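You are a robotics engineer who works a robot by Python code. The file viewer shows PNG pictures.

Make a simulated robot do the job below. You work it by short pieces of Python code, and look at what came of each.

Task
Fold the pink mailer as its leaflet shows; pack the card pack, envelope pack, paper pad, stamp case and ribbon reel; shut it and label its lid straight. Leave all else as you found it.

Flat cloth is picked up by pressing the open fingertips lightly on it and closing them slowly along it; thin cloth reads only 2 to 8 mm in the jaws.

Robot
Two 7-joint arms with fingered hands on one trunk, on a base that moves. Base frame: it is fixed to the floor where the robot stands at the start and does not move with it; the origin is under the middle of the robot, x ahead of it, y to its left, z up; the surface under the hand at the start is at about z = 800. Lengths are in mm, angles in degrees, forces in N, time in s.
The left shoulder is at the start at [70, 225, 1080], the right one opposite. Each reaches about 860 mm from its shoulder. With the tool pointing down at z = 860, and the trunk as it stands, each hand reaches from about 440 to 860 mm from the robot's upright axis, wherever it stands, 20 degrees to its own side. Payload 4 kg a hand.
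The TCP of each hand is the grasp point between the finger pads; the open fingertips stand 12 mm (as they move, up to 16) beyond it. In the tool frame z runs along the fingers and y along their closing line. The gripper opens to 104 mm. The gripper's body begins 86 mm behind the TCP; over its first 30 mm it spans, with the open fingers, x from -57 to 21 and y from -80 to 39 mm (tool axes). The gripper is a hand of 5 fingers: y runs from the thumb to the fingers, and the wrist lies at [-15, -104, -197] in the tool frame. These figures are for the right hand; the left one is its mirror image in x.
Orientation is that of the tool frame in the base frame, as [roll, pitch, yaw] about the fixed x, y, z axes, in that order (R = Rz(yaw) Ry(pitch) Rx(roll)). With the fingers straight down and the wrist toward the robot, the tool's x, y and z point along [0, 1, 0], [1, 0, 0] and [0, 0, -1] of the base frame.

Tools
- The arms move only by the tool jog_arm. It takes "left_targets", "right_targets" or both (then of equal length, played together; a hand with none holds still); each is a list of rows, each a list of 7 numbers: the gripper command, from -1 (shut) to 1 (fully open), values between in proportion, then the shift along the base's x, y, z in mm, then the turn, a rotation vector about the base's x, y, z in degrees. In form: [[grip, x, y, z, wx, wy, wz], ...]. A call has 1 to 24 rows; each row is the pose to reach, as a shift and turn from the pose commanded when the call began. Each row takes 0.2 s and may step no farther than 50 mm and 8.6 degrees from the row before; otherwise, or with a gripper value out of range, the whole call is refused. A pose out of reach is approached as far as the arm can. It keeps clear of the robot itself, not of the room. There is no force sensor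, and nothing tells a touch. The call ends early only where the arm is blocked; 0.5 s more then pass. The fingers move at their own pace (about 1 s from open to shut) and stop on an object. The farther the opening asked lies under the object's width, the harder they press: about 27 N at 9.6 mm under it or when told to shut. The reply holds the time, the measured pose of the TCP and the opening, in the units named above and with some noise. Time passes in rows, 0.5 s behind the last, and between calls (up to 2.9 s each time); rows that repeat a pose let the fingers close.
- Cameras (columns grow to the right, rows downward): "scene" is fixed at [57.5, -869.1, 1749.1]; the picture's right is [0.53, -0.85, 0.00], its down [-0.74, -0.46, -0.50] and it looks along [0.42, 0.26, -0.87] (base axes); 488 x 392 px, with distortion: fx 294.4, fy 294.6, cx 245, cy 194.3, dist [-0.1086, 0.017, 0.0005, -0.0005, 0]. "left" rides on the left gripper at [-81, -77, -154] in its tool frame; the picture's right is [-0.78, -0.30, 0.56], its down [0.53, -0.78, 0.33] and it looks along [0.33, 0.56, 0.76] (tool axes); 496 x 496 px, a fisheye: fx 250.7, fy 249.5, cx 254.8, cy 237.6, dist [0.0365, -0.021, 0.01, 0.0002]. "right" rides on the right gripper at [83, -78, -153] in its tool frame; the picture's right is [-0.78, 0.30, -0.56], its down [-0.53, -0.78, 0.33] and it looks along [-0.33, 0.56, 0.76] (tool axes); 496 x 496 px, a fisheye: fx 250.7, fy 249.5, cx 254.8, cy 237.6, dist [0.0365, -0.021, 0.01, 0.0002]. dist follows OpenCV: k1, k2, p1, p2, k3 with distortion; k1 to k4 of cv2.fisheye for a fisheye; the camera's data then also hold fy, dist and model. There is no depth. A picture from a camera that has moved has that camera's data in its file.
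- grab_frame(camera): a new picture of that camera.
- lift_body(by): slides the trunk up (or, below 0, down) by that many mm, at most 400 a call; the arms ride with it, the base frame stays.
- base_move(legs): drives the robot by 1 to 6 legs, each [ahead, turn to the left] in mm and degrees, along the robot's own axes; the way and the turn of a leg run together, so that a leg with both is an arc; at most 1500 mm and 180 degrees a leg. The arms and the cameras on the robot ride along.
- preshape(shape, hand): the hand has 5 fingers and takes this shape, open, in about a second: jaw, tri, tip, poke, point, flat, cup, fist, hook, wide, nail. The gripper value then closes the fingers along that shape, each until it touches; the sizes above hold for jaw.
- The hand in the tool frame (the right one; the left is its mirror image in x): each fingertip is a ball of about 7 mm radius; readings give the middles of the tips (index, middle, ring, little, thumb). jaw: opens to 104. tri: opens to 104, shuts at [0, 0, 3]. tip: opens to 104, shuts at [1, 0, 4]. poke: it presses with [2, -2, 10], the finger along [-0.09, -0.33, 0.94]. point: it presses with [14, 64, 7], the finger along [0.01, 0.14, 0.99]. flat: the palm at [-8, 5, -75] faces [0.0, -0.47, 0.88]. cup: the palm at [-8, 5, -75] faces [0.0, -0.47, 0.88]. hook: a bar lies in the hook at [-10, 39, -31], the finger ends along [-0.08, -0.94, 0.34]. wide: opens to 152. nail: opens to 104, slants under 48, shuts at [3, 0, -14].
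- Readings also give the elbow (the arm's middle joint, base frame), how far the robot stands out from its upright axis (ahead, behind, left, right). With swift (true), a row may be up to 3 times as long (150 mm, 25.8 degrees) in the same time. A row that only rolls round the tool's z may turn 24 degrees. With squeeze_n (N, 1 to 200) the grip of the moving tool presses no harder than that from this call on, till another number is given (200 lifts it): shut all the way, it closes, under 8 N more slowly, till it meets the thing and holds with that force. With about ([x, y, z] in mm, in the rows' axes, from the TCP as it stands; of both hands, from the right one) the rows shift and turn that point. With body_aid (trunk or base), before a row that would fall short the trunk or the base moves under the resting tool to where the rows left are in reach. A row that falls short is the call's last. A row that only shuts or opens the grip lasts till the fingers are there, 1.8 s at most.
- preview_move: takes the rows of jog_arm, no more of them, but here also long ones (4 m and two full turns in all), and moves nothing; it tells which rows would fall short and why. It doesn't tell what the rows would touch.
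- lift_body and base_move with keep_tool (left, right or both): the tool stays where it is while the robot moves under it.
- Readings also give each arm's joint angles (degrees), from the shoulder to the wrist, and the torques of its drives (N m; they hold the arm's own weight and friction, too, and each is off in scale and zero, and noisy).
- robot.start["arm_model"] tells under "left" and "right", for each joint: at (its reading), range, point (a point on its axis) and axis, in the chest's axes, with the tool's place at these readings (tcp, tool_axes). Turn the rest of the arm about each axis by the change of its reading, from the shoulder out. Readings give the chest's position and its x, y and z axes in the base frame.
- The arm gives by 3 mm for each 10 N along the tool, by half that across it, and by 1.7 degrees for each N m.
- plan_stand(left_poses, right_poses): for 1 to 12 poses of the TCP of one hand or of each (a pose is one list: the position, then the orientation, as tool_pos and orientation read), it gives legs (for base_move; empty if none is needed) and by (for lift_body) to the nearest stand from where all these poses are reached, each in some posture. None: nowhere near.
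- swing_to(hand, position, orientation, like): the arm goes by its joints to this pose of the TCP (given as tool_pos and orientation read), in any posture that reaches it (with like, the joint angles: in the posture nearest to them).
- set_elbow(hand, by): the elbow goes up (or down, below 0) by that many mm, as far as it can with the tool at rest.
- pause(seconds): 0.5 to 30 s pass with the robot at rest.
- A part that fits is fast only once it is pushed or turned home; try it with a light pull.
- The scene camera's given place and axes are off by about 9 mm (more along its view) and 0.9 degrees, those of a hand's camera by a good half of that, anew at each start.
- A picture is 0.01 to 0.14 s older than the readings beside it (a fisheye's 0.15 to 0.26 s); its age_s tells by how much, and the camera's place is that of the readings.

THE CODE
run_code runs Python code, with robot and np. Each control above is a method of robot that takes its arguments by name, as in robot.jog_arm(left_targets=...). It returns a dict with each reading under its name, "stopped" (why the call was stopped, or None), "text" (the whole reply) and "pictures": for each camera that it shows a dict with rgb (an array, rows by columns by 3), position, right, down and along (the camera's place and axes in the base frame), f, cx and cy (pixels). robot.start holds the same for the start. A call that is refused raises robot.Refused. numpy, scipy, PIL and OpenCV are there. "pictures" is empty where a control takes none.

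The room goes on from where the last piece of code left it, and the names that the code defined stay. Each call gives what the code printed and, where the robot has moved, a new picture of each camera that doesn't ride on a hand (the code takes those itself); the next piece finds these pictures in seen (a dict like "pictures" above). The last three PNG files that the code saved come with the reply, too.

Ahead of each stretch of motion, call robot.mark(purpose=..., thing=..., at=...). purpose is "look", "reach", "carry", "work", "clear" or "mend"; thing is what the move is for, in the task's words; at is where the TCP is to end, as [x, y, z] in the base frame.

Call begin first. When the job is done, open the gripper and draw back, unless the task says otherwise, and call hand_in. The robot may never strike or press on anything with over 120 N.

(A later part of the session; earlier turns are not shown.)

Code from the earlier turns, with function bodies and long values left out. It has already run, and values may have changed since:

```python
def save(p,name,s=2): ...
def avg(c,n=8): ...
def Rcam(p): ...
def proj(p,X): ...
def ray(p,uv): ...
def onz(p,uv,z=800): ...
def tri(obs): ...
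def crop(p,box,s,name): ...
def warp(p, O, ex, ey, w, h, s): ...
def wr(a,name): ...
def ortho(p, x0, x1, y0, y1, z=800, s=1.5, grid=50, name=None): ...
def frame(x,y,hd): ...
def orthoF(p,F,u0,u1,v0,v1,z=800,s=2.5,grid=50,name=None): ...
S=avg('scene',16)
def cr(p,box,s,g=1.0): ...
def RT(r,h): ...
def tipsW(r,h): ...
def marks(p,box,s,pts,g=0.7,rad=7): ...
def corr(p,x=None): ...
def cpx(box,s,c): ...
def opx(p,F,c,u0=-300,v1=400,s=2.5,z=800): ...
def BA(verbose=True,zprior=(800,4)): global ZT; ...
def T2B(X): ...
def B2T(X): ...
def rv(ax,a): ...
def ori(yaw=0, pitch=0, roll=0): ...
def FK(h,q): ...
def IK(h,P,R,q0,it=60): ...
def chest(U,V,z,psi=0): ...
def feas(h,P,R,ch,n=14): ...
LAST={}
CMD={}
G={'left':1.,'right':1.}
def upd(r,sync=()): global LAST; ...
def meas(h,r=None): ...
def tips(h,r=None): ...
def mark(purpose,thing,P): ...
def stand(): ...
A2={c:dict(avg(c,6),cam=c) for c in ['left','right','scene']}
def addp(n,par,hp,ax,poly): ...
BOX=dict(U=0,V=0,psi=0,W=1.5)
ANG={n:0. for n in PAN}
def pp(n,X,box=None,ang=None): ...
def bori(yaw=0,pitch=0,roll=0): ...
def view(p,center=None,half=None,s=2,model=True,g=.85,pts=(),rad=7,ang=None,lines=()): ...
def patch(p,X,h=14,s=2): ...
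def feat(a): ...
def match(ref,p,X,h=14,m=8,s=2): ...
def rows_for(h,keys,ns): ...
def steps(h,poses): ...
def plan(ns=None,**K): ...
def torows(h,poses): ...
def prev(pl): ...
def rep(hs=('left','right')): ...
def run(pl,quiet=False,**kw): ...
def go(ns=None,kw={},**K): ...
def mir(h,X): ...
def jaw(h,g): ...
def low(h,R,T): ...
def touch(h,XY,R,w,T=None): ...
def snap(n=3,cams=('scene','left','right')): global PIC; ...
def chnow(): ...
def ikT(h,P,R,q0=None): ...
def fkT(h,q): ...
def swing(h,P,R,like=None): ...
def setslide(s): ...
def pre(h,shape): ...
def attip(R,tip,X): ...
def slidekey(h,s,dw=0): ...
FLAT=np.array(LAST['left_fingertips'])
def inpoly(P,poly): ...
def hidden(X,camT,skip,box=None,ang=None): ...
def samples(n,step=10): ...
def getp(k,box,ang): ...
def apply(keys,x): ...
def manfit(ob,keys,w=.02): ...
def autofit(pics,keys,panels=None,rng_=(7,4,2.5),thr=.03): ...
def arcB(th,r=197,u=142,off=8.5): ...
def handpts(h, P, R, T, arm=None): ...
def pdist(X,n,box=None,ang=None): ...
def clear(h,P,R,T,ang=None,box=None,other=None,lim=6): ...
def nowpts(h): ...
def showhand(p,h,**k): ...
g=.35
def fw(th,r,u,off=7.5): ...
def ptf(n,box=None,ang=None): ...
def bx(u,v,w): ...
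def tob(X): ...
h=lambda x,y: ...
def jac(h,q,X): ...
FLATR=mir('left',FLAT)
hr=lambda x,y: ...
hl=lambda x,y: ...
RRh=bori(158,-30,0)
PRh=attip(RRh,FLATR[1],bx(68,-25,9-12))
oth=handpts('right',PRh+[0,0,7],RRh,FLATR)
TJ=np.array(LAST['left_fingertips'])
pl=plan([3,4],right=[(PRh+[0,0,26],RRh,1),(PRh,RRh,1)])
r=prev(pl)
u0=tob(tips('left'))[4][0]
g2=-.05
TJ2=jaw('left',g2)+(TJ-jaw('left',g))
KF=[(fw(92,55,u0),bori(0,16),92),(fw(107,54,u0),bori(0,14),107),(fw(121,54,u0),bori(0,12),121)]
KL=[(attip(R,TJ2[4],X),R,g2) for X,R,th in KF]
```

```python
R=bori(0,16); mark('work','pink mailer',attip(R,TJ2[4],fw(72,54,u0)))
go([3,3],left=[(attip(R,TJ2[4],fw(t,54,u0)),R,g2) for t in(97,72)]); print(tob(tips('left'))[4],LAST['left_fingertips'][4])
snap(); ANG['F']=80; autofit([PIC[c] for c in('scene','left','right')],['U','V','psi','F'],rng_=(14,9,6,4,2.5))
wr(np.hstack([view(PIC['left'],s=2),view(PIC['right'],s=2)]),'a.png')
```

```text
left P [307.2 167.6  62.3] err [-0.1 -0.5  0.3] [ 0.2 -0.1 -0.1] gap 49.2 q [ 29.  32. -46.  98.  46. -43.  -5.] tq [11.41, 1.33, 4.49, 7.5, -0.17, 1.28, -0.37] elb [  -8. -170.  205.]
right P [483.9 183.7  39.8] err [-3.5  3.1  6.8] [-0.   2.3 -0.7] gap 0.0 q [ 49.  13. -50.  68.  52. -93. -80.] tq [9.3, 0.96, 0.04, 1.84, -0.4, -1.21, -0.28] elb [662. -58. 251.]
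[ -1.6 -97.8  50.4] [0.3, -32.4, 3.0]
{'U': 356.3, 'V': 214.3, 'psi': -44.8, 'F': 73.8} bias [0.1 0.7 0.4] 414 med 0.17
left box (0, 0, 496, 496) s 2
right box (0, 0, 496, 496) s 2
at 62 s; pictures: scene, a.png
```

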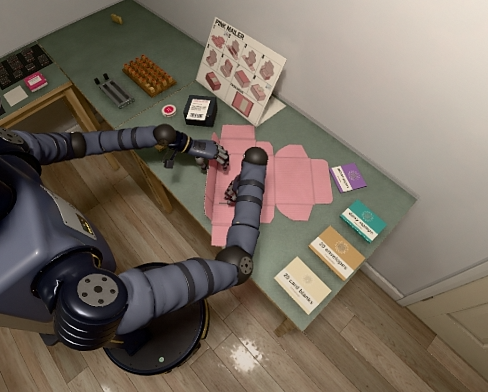

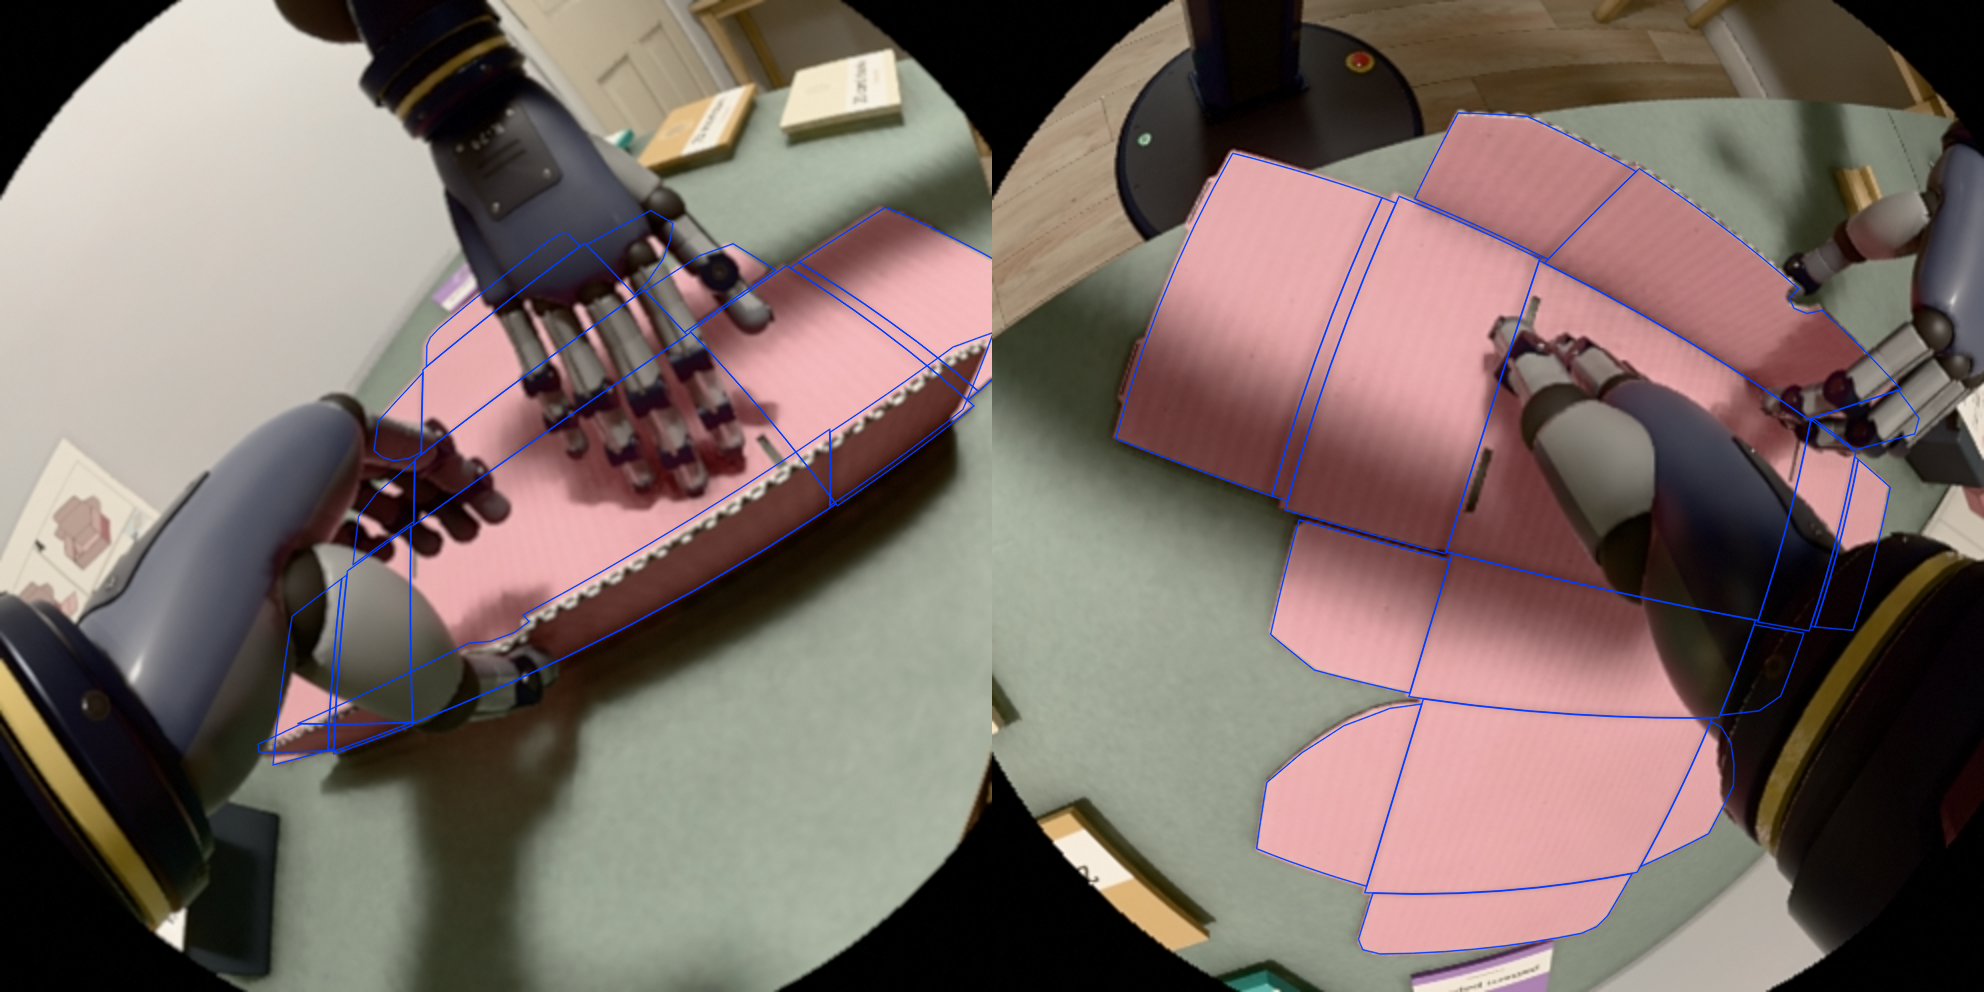

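```python
R=bori(0,26)
go([4],left=[(attip(R,TJ2[4],fw(50,52,u0)),R,g2+.1)]); print(tob(tips('left'))[4],LAST['left_fingertips'][4])
snap(); ANG['F']=68; autofit([PIC[c] for c in('scene','left','right')],['U','V','psi','F'],rng_=(14,9,6,4,2.5))
wr(np.hstack([view(PIC['left'],s=2),view(PIC['right'],s=2)]),'a.png')
```

```text
left P [295.4 153.8  54.5] err [ 0.1 -1.2  1.4] [0.3 0.1 0. ] gap 53.1 q [ 22.  37. -45.  99.  51. -27. -11.] tq [9.55, 2.85, 4.58, 7.4, 0.03, 1.22, -0.35] elb [ -31. -210.  204.]
right P [484.1 183.7  39.9] err [-3.3  3.1  6.9] [-0.   2.3 -0.6] gap 0.0 q [ 49.  13. -50.  68.  52. -93. -80.] tq [9.17, 0.84, -0.21, 2.13, -0.29, -1.07, -0.28] elb [662. -58. 251.]
[  -1.  -115.6   37.3] [0.4, -34.3, 2.3]
{'U': 356.7, 'V': 214.4, 'psi': -44.8, 'F': 61.2} bias [0.1 1.5 0.3] 430 med 0.33
left box (0, 0, 496, 496) s 2
right box (0, 0, 496, 496) s 2
at 63 s; pictures: scene, a.png
```

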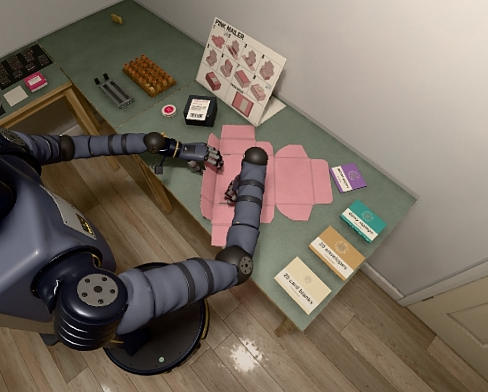

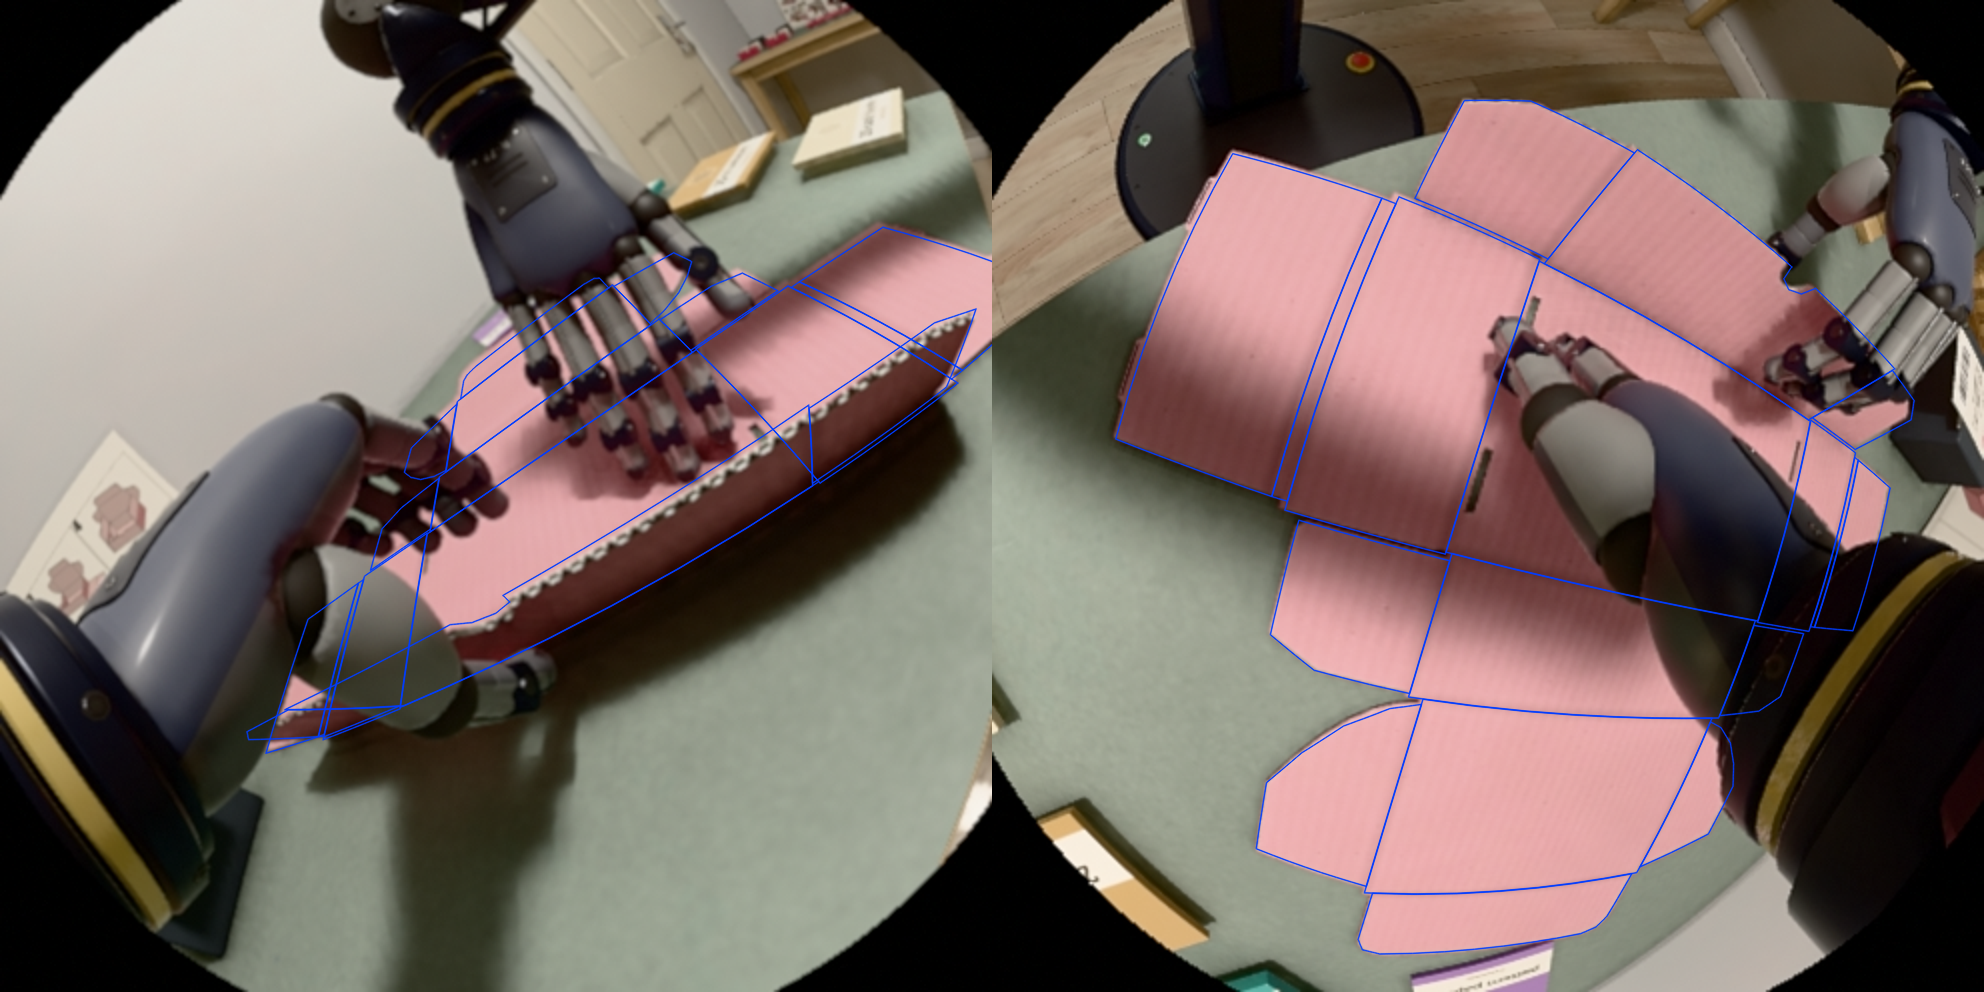

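```python
BOX.update(U=356.2,V=214.4,psi=-44.8)
RRh=bori(158,-30,0); PRh=attip(RRh,FLATR[1],bx(70,28,9-10))
g2=.05; TJ2=np.array(LAST['left_fingertips'])
KF=[(fw(70,54,-4),bori(0,24),70),(fw(100,54,-4),bori(0,20),100),(fw(127,54,-4),bori(0,20),127),(fw(150,54,-4),bori(0,20),150)]
oth=handpts('right',PRh+[0,0,10],RRh,FLATR)
for X,R,th in KF:
    print(th,clear('left',attip(R,TJ2[4],X),R,TJ2,dict(ANG,F=th),other=oth),clear('right',PRh+[0,0,10],RRh,FLATR,dict(ANG,F=th)))
KL=[(attip(R,TJ2[4],X),R,g2) for X,R,th in KF]
P,R=CMD['right']
mark('work','pink mailer',KL[-1][0])
stay=lambda h:(CMD[h][0],CMD[h][1],G[h])
pl=plan([2,2,2,3,3,3],right=[(P+[5,5,20],R,1),(PRh+[0,0,18],RRh,1)]+[(PRh,RRh,1)]*4,left=[stay('left'),(CMD['left'][0]*.5+KL[0][0]*.5,KL[0][1],g2)]+KL)
r=prev(pl); assert 'short' not in r['text']
run(pl); print(tob(tips('left'))[4],tob(tips('right'))[1])
snap(); ANG['F']=147; autofit([PIC[c] for c in('scene','left','right')],['U','V','psi','F'],rng_=(14,9,6,4,2.5))
wr(np.hstack([view(PIC['left'],s=2),view(PIC['right'],s=2)]),'a.png')
```

```text
70 {'F:th': -0.2, 'hands': (89, 'f0')} {'base:f1': 0.2, 'table:f1': 2.0}
100 {'F:th': -0.2, 'hands': (63, 'f0')} {'base:f1': 0.2, 'table:f1': 2.0}
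127 {'F:th': -0.2, 'hands': (42, 'f0')} {'base:f1': 0.2, 'table:f1': 2.0}
150 {'F:th': -0.2, 'hands': (29, 'f0')} {'base:f1': 0.2, 'table:f1': 2.0}
15 rows: every row is in reach
left fingertips at the last pose, as now bent (base frame): [[563.0, -547.0, 856.0], [578.0, -539.0, 857.0], [591.0, -529.0, 860.0], [604.0, -520.0, 873.0], [537.0, -488.0, 834.0]]
right fingertips at the last pose, as now bent (base frame): [[482.0, -587.0, 808.0], [503.0, -578.0, 798.0], [525.0, -579.0, 807.0], [549.0, -589.0, 829.0], [455.0, -614.0, 848.0]]
left P [349.9 214.5  53.8] err [-4.1 -2.8  5.4] [-0.3  0.4  0. ] gap 55.0 q [ 34.  23. -48.  84.  47. -38.  -9.] tq [11.39, -2.04, 2.94, 5.57, -0.45, 1.47, -0.44] elb [  38. -138.  201.]
right P [523.9 216.1  40. ] err [-0.3 -0.   5. ] [ 0.1  0.7 -0.2] gap 0.0 q [ 53.  13. -49.  58.  51. -91. -82.] tq [13.79, 0.01, 2.44, 3.63, 0.06, -0.22, -0.03] elb [663. -45. 266.]
[ -4.1 -38.8  38. ] [63.9 23.6  9.3]
{'U': 360.5, 'V': 218.8, 'psi': -44.3, 'F': 96.7} bias [0.1 0.2 0.6] 529 med 0.16
left box (0, 0, 496, 496) s 2
right box (0, 0, 496, 496) s 2
at 67 s; pictures: scene, a.png
```

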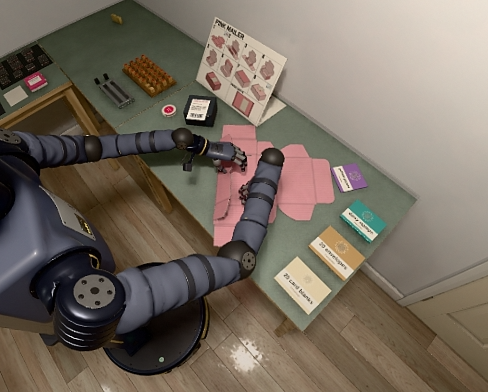

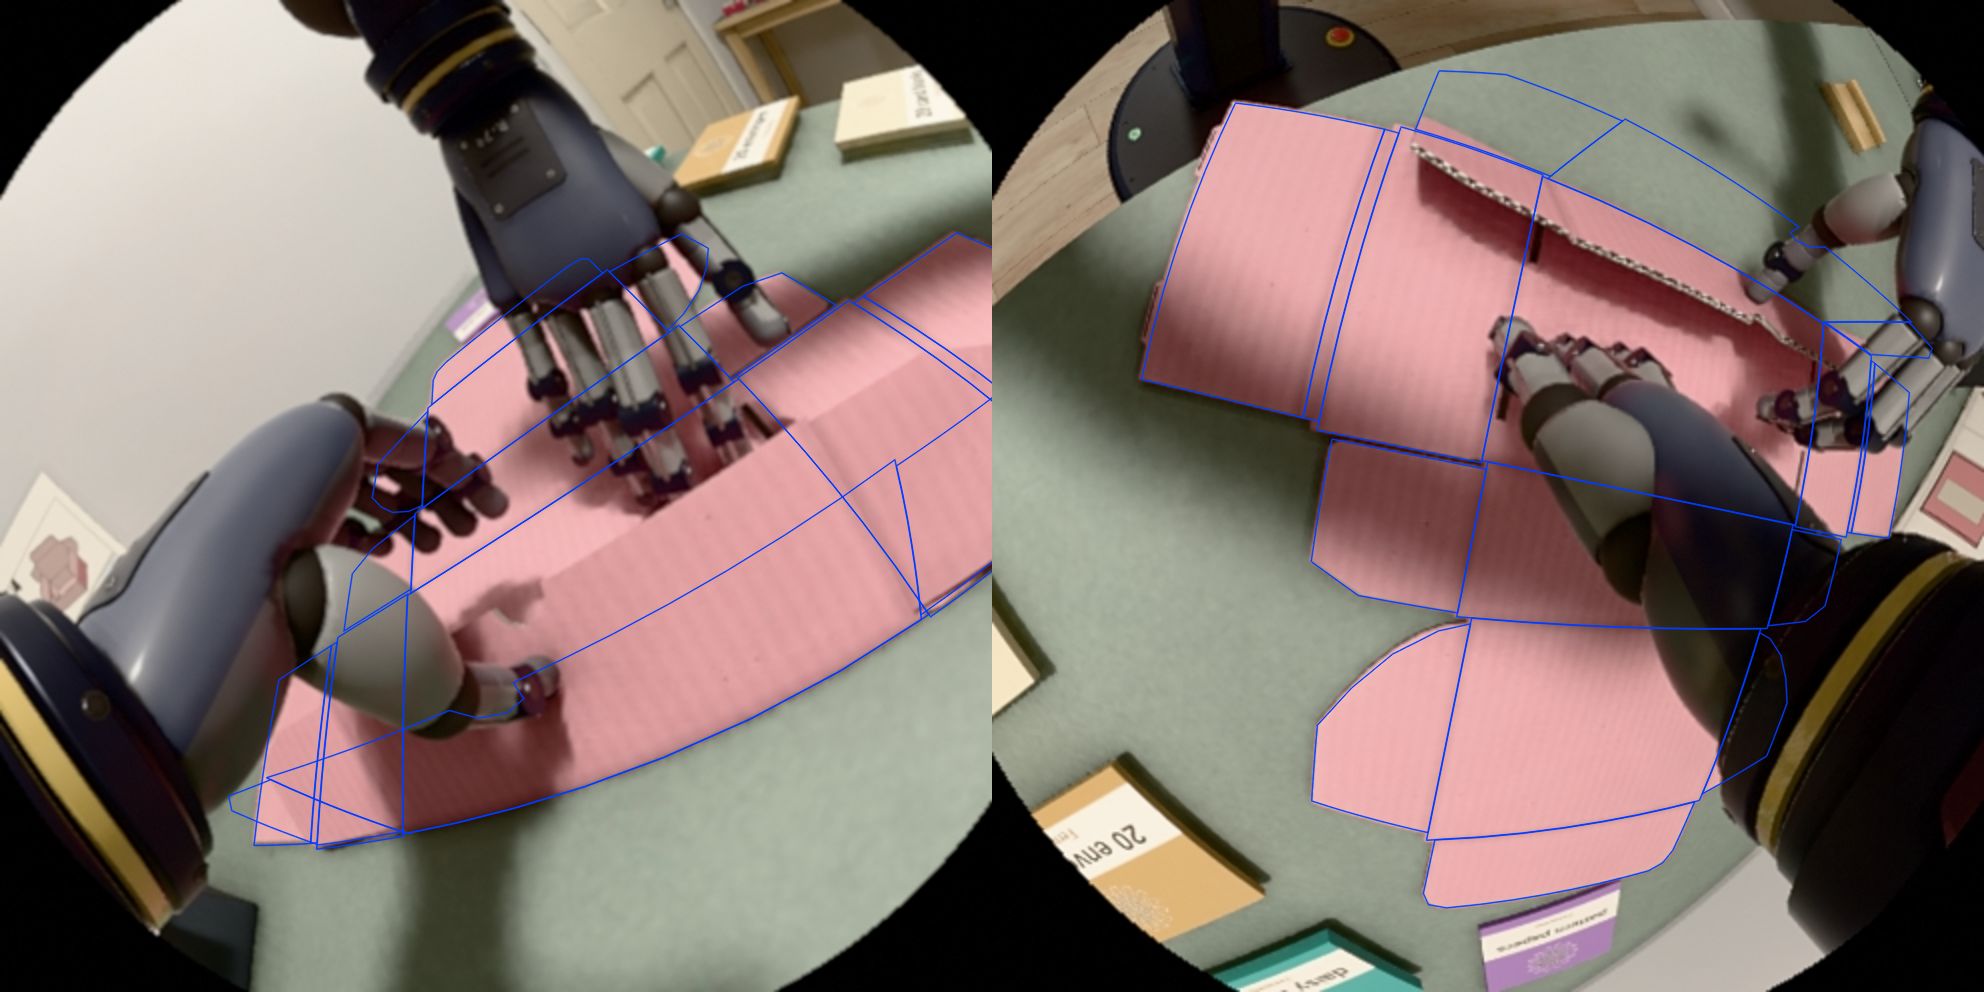

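```python
Lp,Rp=PIC['left'],PIC['right']; ANG['F']=140
manfit([(Lp,'F',(112.5,-149),hl(803,420)),(Lp,'F',(11,-149),hl(543,580)),(Rp,'eFR',(183,-131.5),hr(1412,143)),(Rp,'F',(11,-149),hr(1754,319))],['F'])
R=bori(0,20); mark('work','pink mailer',attip(R,TJ2[4],fw(66,54,-4)))
go([3,4],left=[(attip(R,TJ2[4],fw(t,54,-4)),R,g2) for t in(112,66)]); print(tob(tips('left'))[4],LAST['left_fingertips'][4])
snap(); ANG['F']=80; autofit([PIC[c] for c in('scene','left','right')],['U','V','psi','F'],rng_=(14,9,6,4,2.5))
wr(np.hstack([view(PIC['left'],s=2),view(PIC['right'],s=2)]),'a.png')
```

```text
{'F': 134.5} [ 3.9 -3.8 -2.3  2.3 -2.5  7.2  3.5 -1.6]
left P [309.3 168.8  60.4] err [ 1.2 -1.4 -0.8] [-0.1  0.2  0.1] gap 54.2 q [ 27.  32. -45.  98.  46. -38.  -6.] tq [10.76, 1.45, 4.37, 7.53, -0.01, 1.11, -0.34] elb [ -11. -182.  200.]
right P [521.5 217.3  38.4] err [-2.7  1.2  3.4] [-0.2  1.9 -0.1] gap 0.0 q [ 53.  13. -48.  58.  52. -91. -82.] tq [13.71, 2.16, 1.72, 2.24, -1.03, -0.46, -0.06] elb [663. -41. 263.]
[  -1.1 -103.    46.4] [-0.7, -34.4, 2.5]
{'U': 362.1, 'V': 217.7, 'psi': -44.2, 'F': 72.8} bias [0.2 0.2 0.2] 442 med 0.44
left box (0, 0, 496, 496) s 2
right box (0, 0, 496, 496) s 2
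at 69 s; pictures: scene, a.png
```

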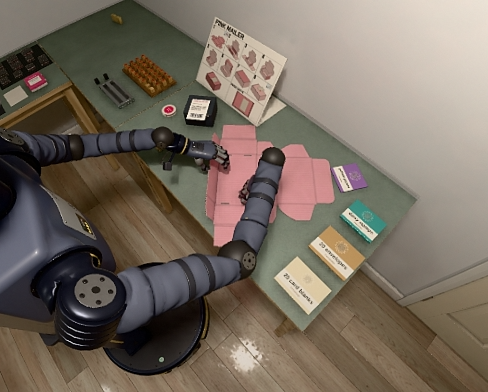

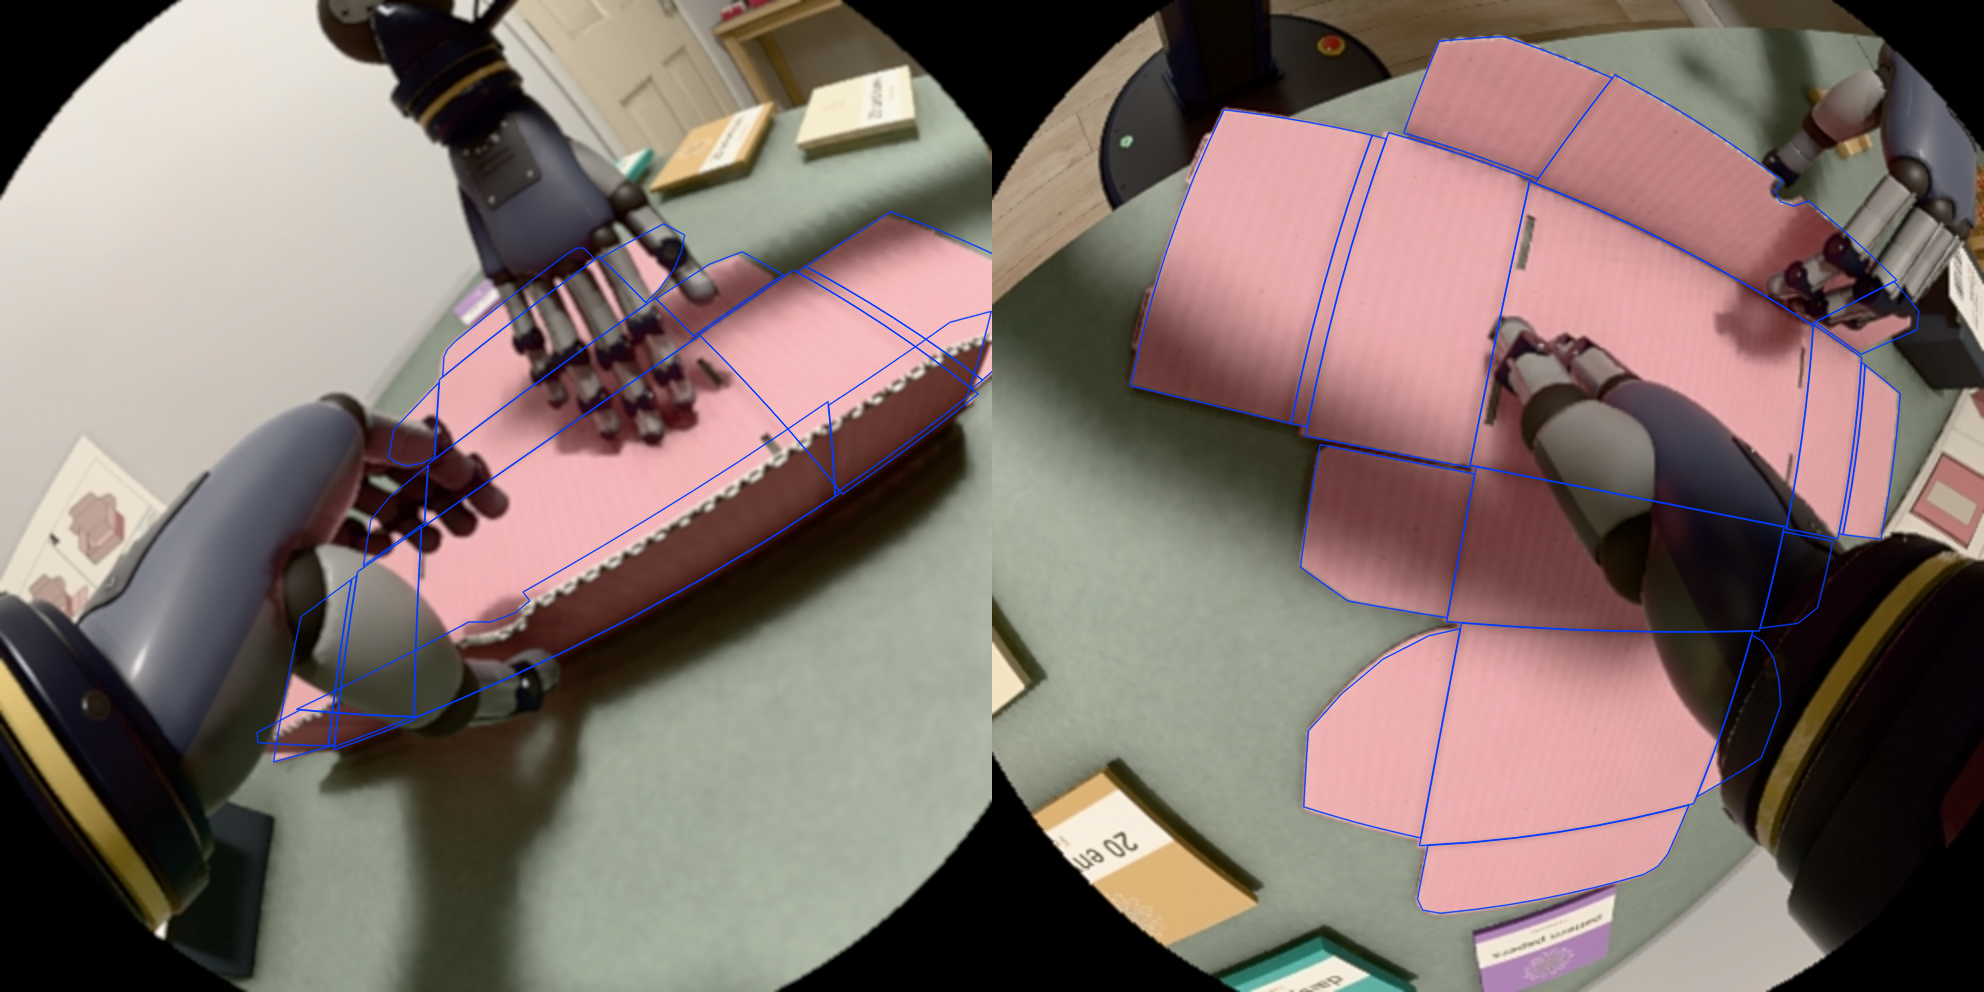

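```python
ANG['F']=70; BOX.update(U=361,V=218,psi=-44.4); BNOW=dict(BOX)
wr(np.hstack([view(PIC['scene'],(240,125),45,10,model=False),view(S,(240,125),45,10,model=False)]),'a.png')
BOX.update(U=378,V=150,psi=-40)
def bw(th,r,u,off=7.5):
    t=np.radians(th); return bx(u,74+r*np.cos(t)+off*np.sin(t),1+r*np.sin(t)-off*np.cos(t))
RLh=bori(-32,-12,0); PLh=attip(RLh,FLAT[1],bx(-42,-6,9))
print('L',FLAT@RLh.T-FLAT[1]@RLh.T)
oth=handpts('left',PLh,RLh,FLAT)
KB=[(28,(100,23,5)),(45,(115,20,5)),(70,(126,14,5)),(95,(130,6,0)),(115,(130,-6,0)),(133,(128,-18,0))]
for th,o in KB:
    R=bori(*o); P=attip(R,FLATR[0],bw(th,60,97)); a=dict(ANG,B=th)
    print(th,clear('right',P,R,FLATR,a,other=oth),'\n    L',clear('left',PLh,RLh,FLAT,a), ikT('right',P,R,[40,30,-50,80,60,-60,0])[:2])
print(ikT('left',PLh,RLh))
```

```text
scene box (195, 80, 285, 170) s 10
scene box (195, 80, 285, 170) s 10
L [[ -2.6 -24.5   6.7]
 [  0.    0.    0. ]
 [-14.9  19.5   5.8]
 [-39.3  34.3  21.1]
 [-25.7 -61.9  36.1]]
28 {'B:f0': -6.6, 'lid:f0': 2.1, 'lid:f1': 5.8, 'eBR:th': -7.5, 'eBR:f0': -8.9, 'wR:f0': 0.7, 'wR:f1': 0.8, 'hands': (181, 'f0')} 
    L {'base:f1': 0.2, 'F:th': -3.7, 'table:f1': 2.0} (array([ 22.8,  38.5, -34. ,  63.6, 113.2, -52.2, -85.9]), np.float64(0.19581194285333642))
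45 {'B:f0': -2.0, 'lid:f0': 0.6, 'eBR:th': -8.1, 'eBR:f0': -1.9, 'wR:f0': -4.4, 'hands': (173, 'f1')} 
    L {'base:f1': 0.2, 'F:th': -3.7, 'table:f1': 2.0} (array([ 35.1,  34.6, -37.7,  51. , 109.3, -69.8, -92. ]), np.float64(0.0062668104825759526))
70 {'B:f0': -0.3, 'lid:f0': 4.3, 'eBR:th': 0.0, 'eBR:f0': 5.2, 'wR:f0': 5.5, 'hands': (157, 'f1')} 
    L {'base:f1': 0.2, 'F:th': -3.7, 'table:f1': 2.0} (array([ 42.2,  33.8, -42.9,  51.3, 103.7, -77.8, -90.4]), np.float64(0.2769888287914163))
95 {'B:f0': -0.2, 'hands': (142, 'f1')} 
    L {'base:f1': 0.2, 'F:th': -3.7, 'table:f1': 2.0} (array([ 41.2,  39. , -46.7,  68.4,  96.8, -72.7, -81. ]), np.float64(0.007760717437553752))
115 {'B:f0': -0.3, 'hands': (129, 'f1')} 
    L {'base:f1': 0.2, 'F:th': -3.7, 'table:f1': 2.0} (array([ 44.2,  41.3, -52.5,  80.7,  85.2, -73.1, -64.8]), np.float64(0.057133371515321184))
133 {'B:f0': -0.2, 'B:f1': 3.3, 'hands': (118, 'f1')} 
    L {'base:f1': 0.2, 'F:th': -3.7, 'tuck:wrist': -7.7, 'table:f1': 2.0} (array([ 48. ,  40.6, -58.5,  89.2,  73.7, -77.8, -48.7]), np.float64(0.0012538085319866398))
(array([ 47.2,  34.6, -65.1,  85.1,  69.4, -63.4, -32.6]), np.float64(0.12673332111543226), array([ -19.6, -111.7,  264.3]))
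at 69 s; pictures: a.png
```

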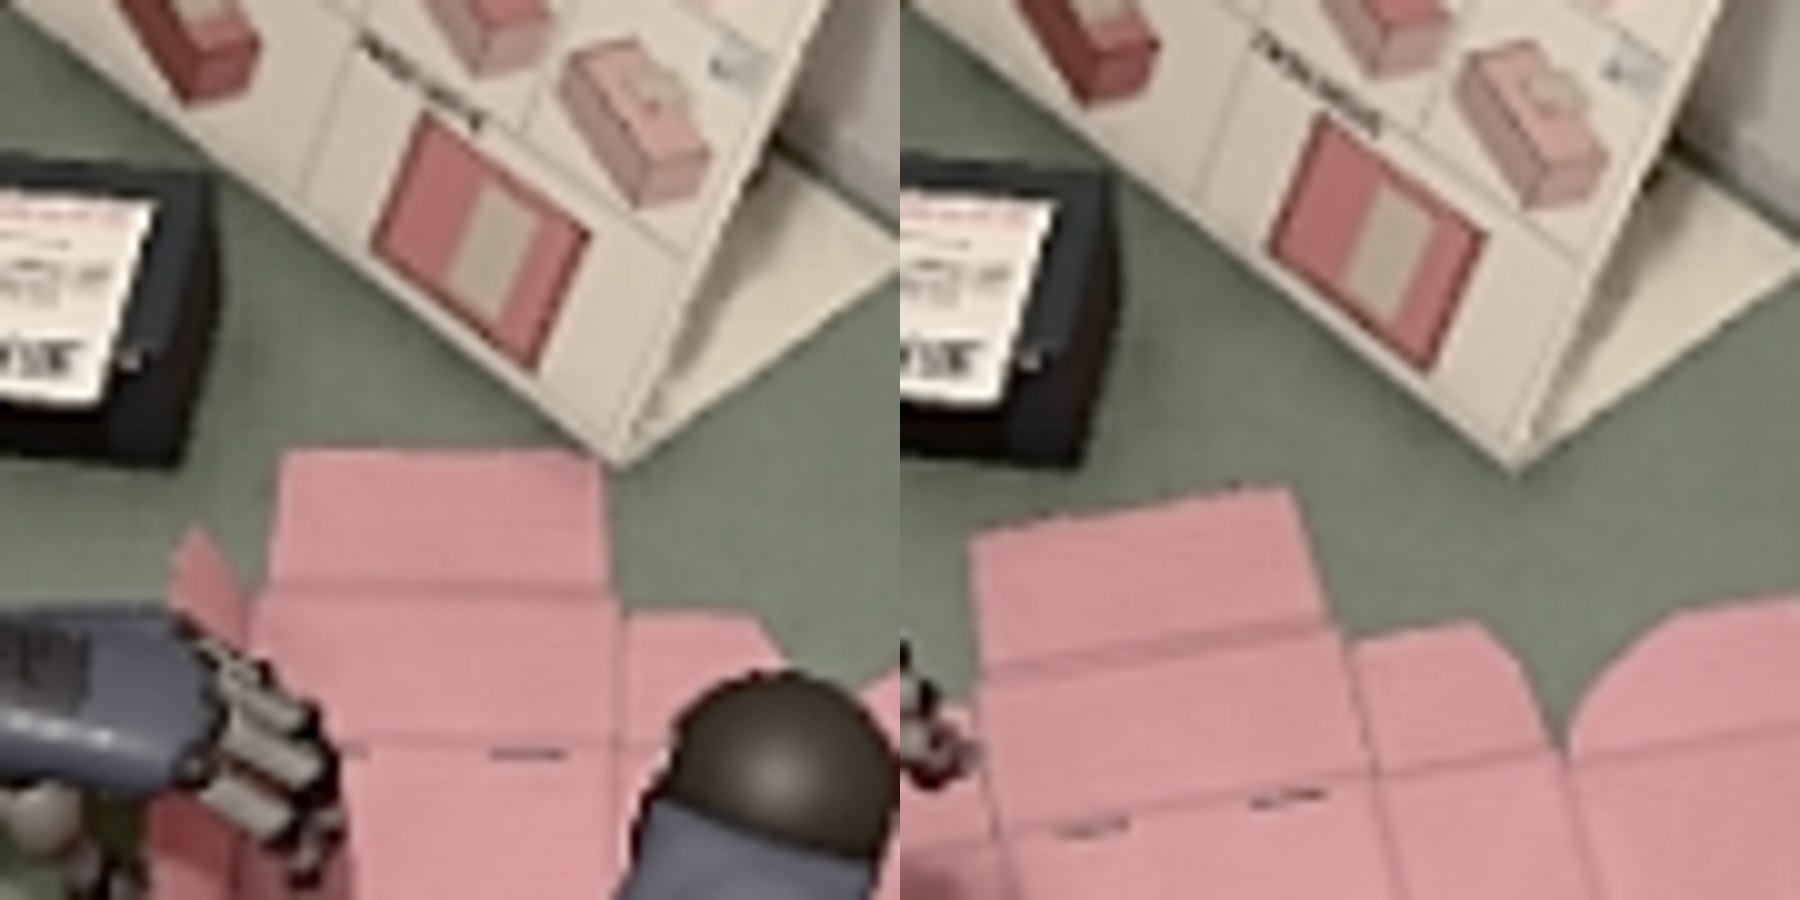

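```python
BOX.update(BNOW); snap(8); P69=PIC
wr(np.vstack([view(PIC['left'],(390,80),80,8,model=False)[100:1000,:1280],]),'a.png')
wr(np.hstack([view(A2['right'],(185,215),110,8,model=False)]),'b.png')
wr(np.hstack([view(PIC['scene'],(330,235),85,10,model=False)]),'c.png')
```

```text
left box (310, 0, 470, 160) s 8
right box (75, 105, 295, 325) s 8
scene box (245, 150, 415, 320) s 10
at 69 s; pictures: a.png, b.png, c.png
```

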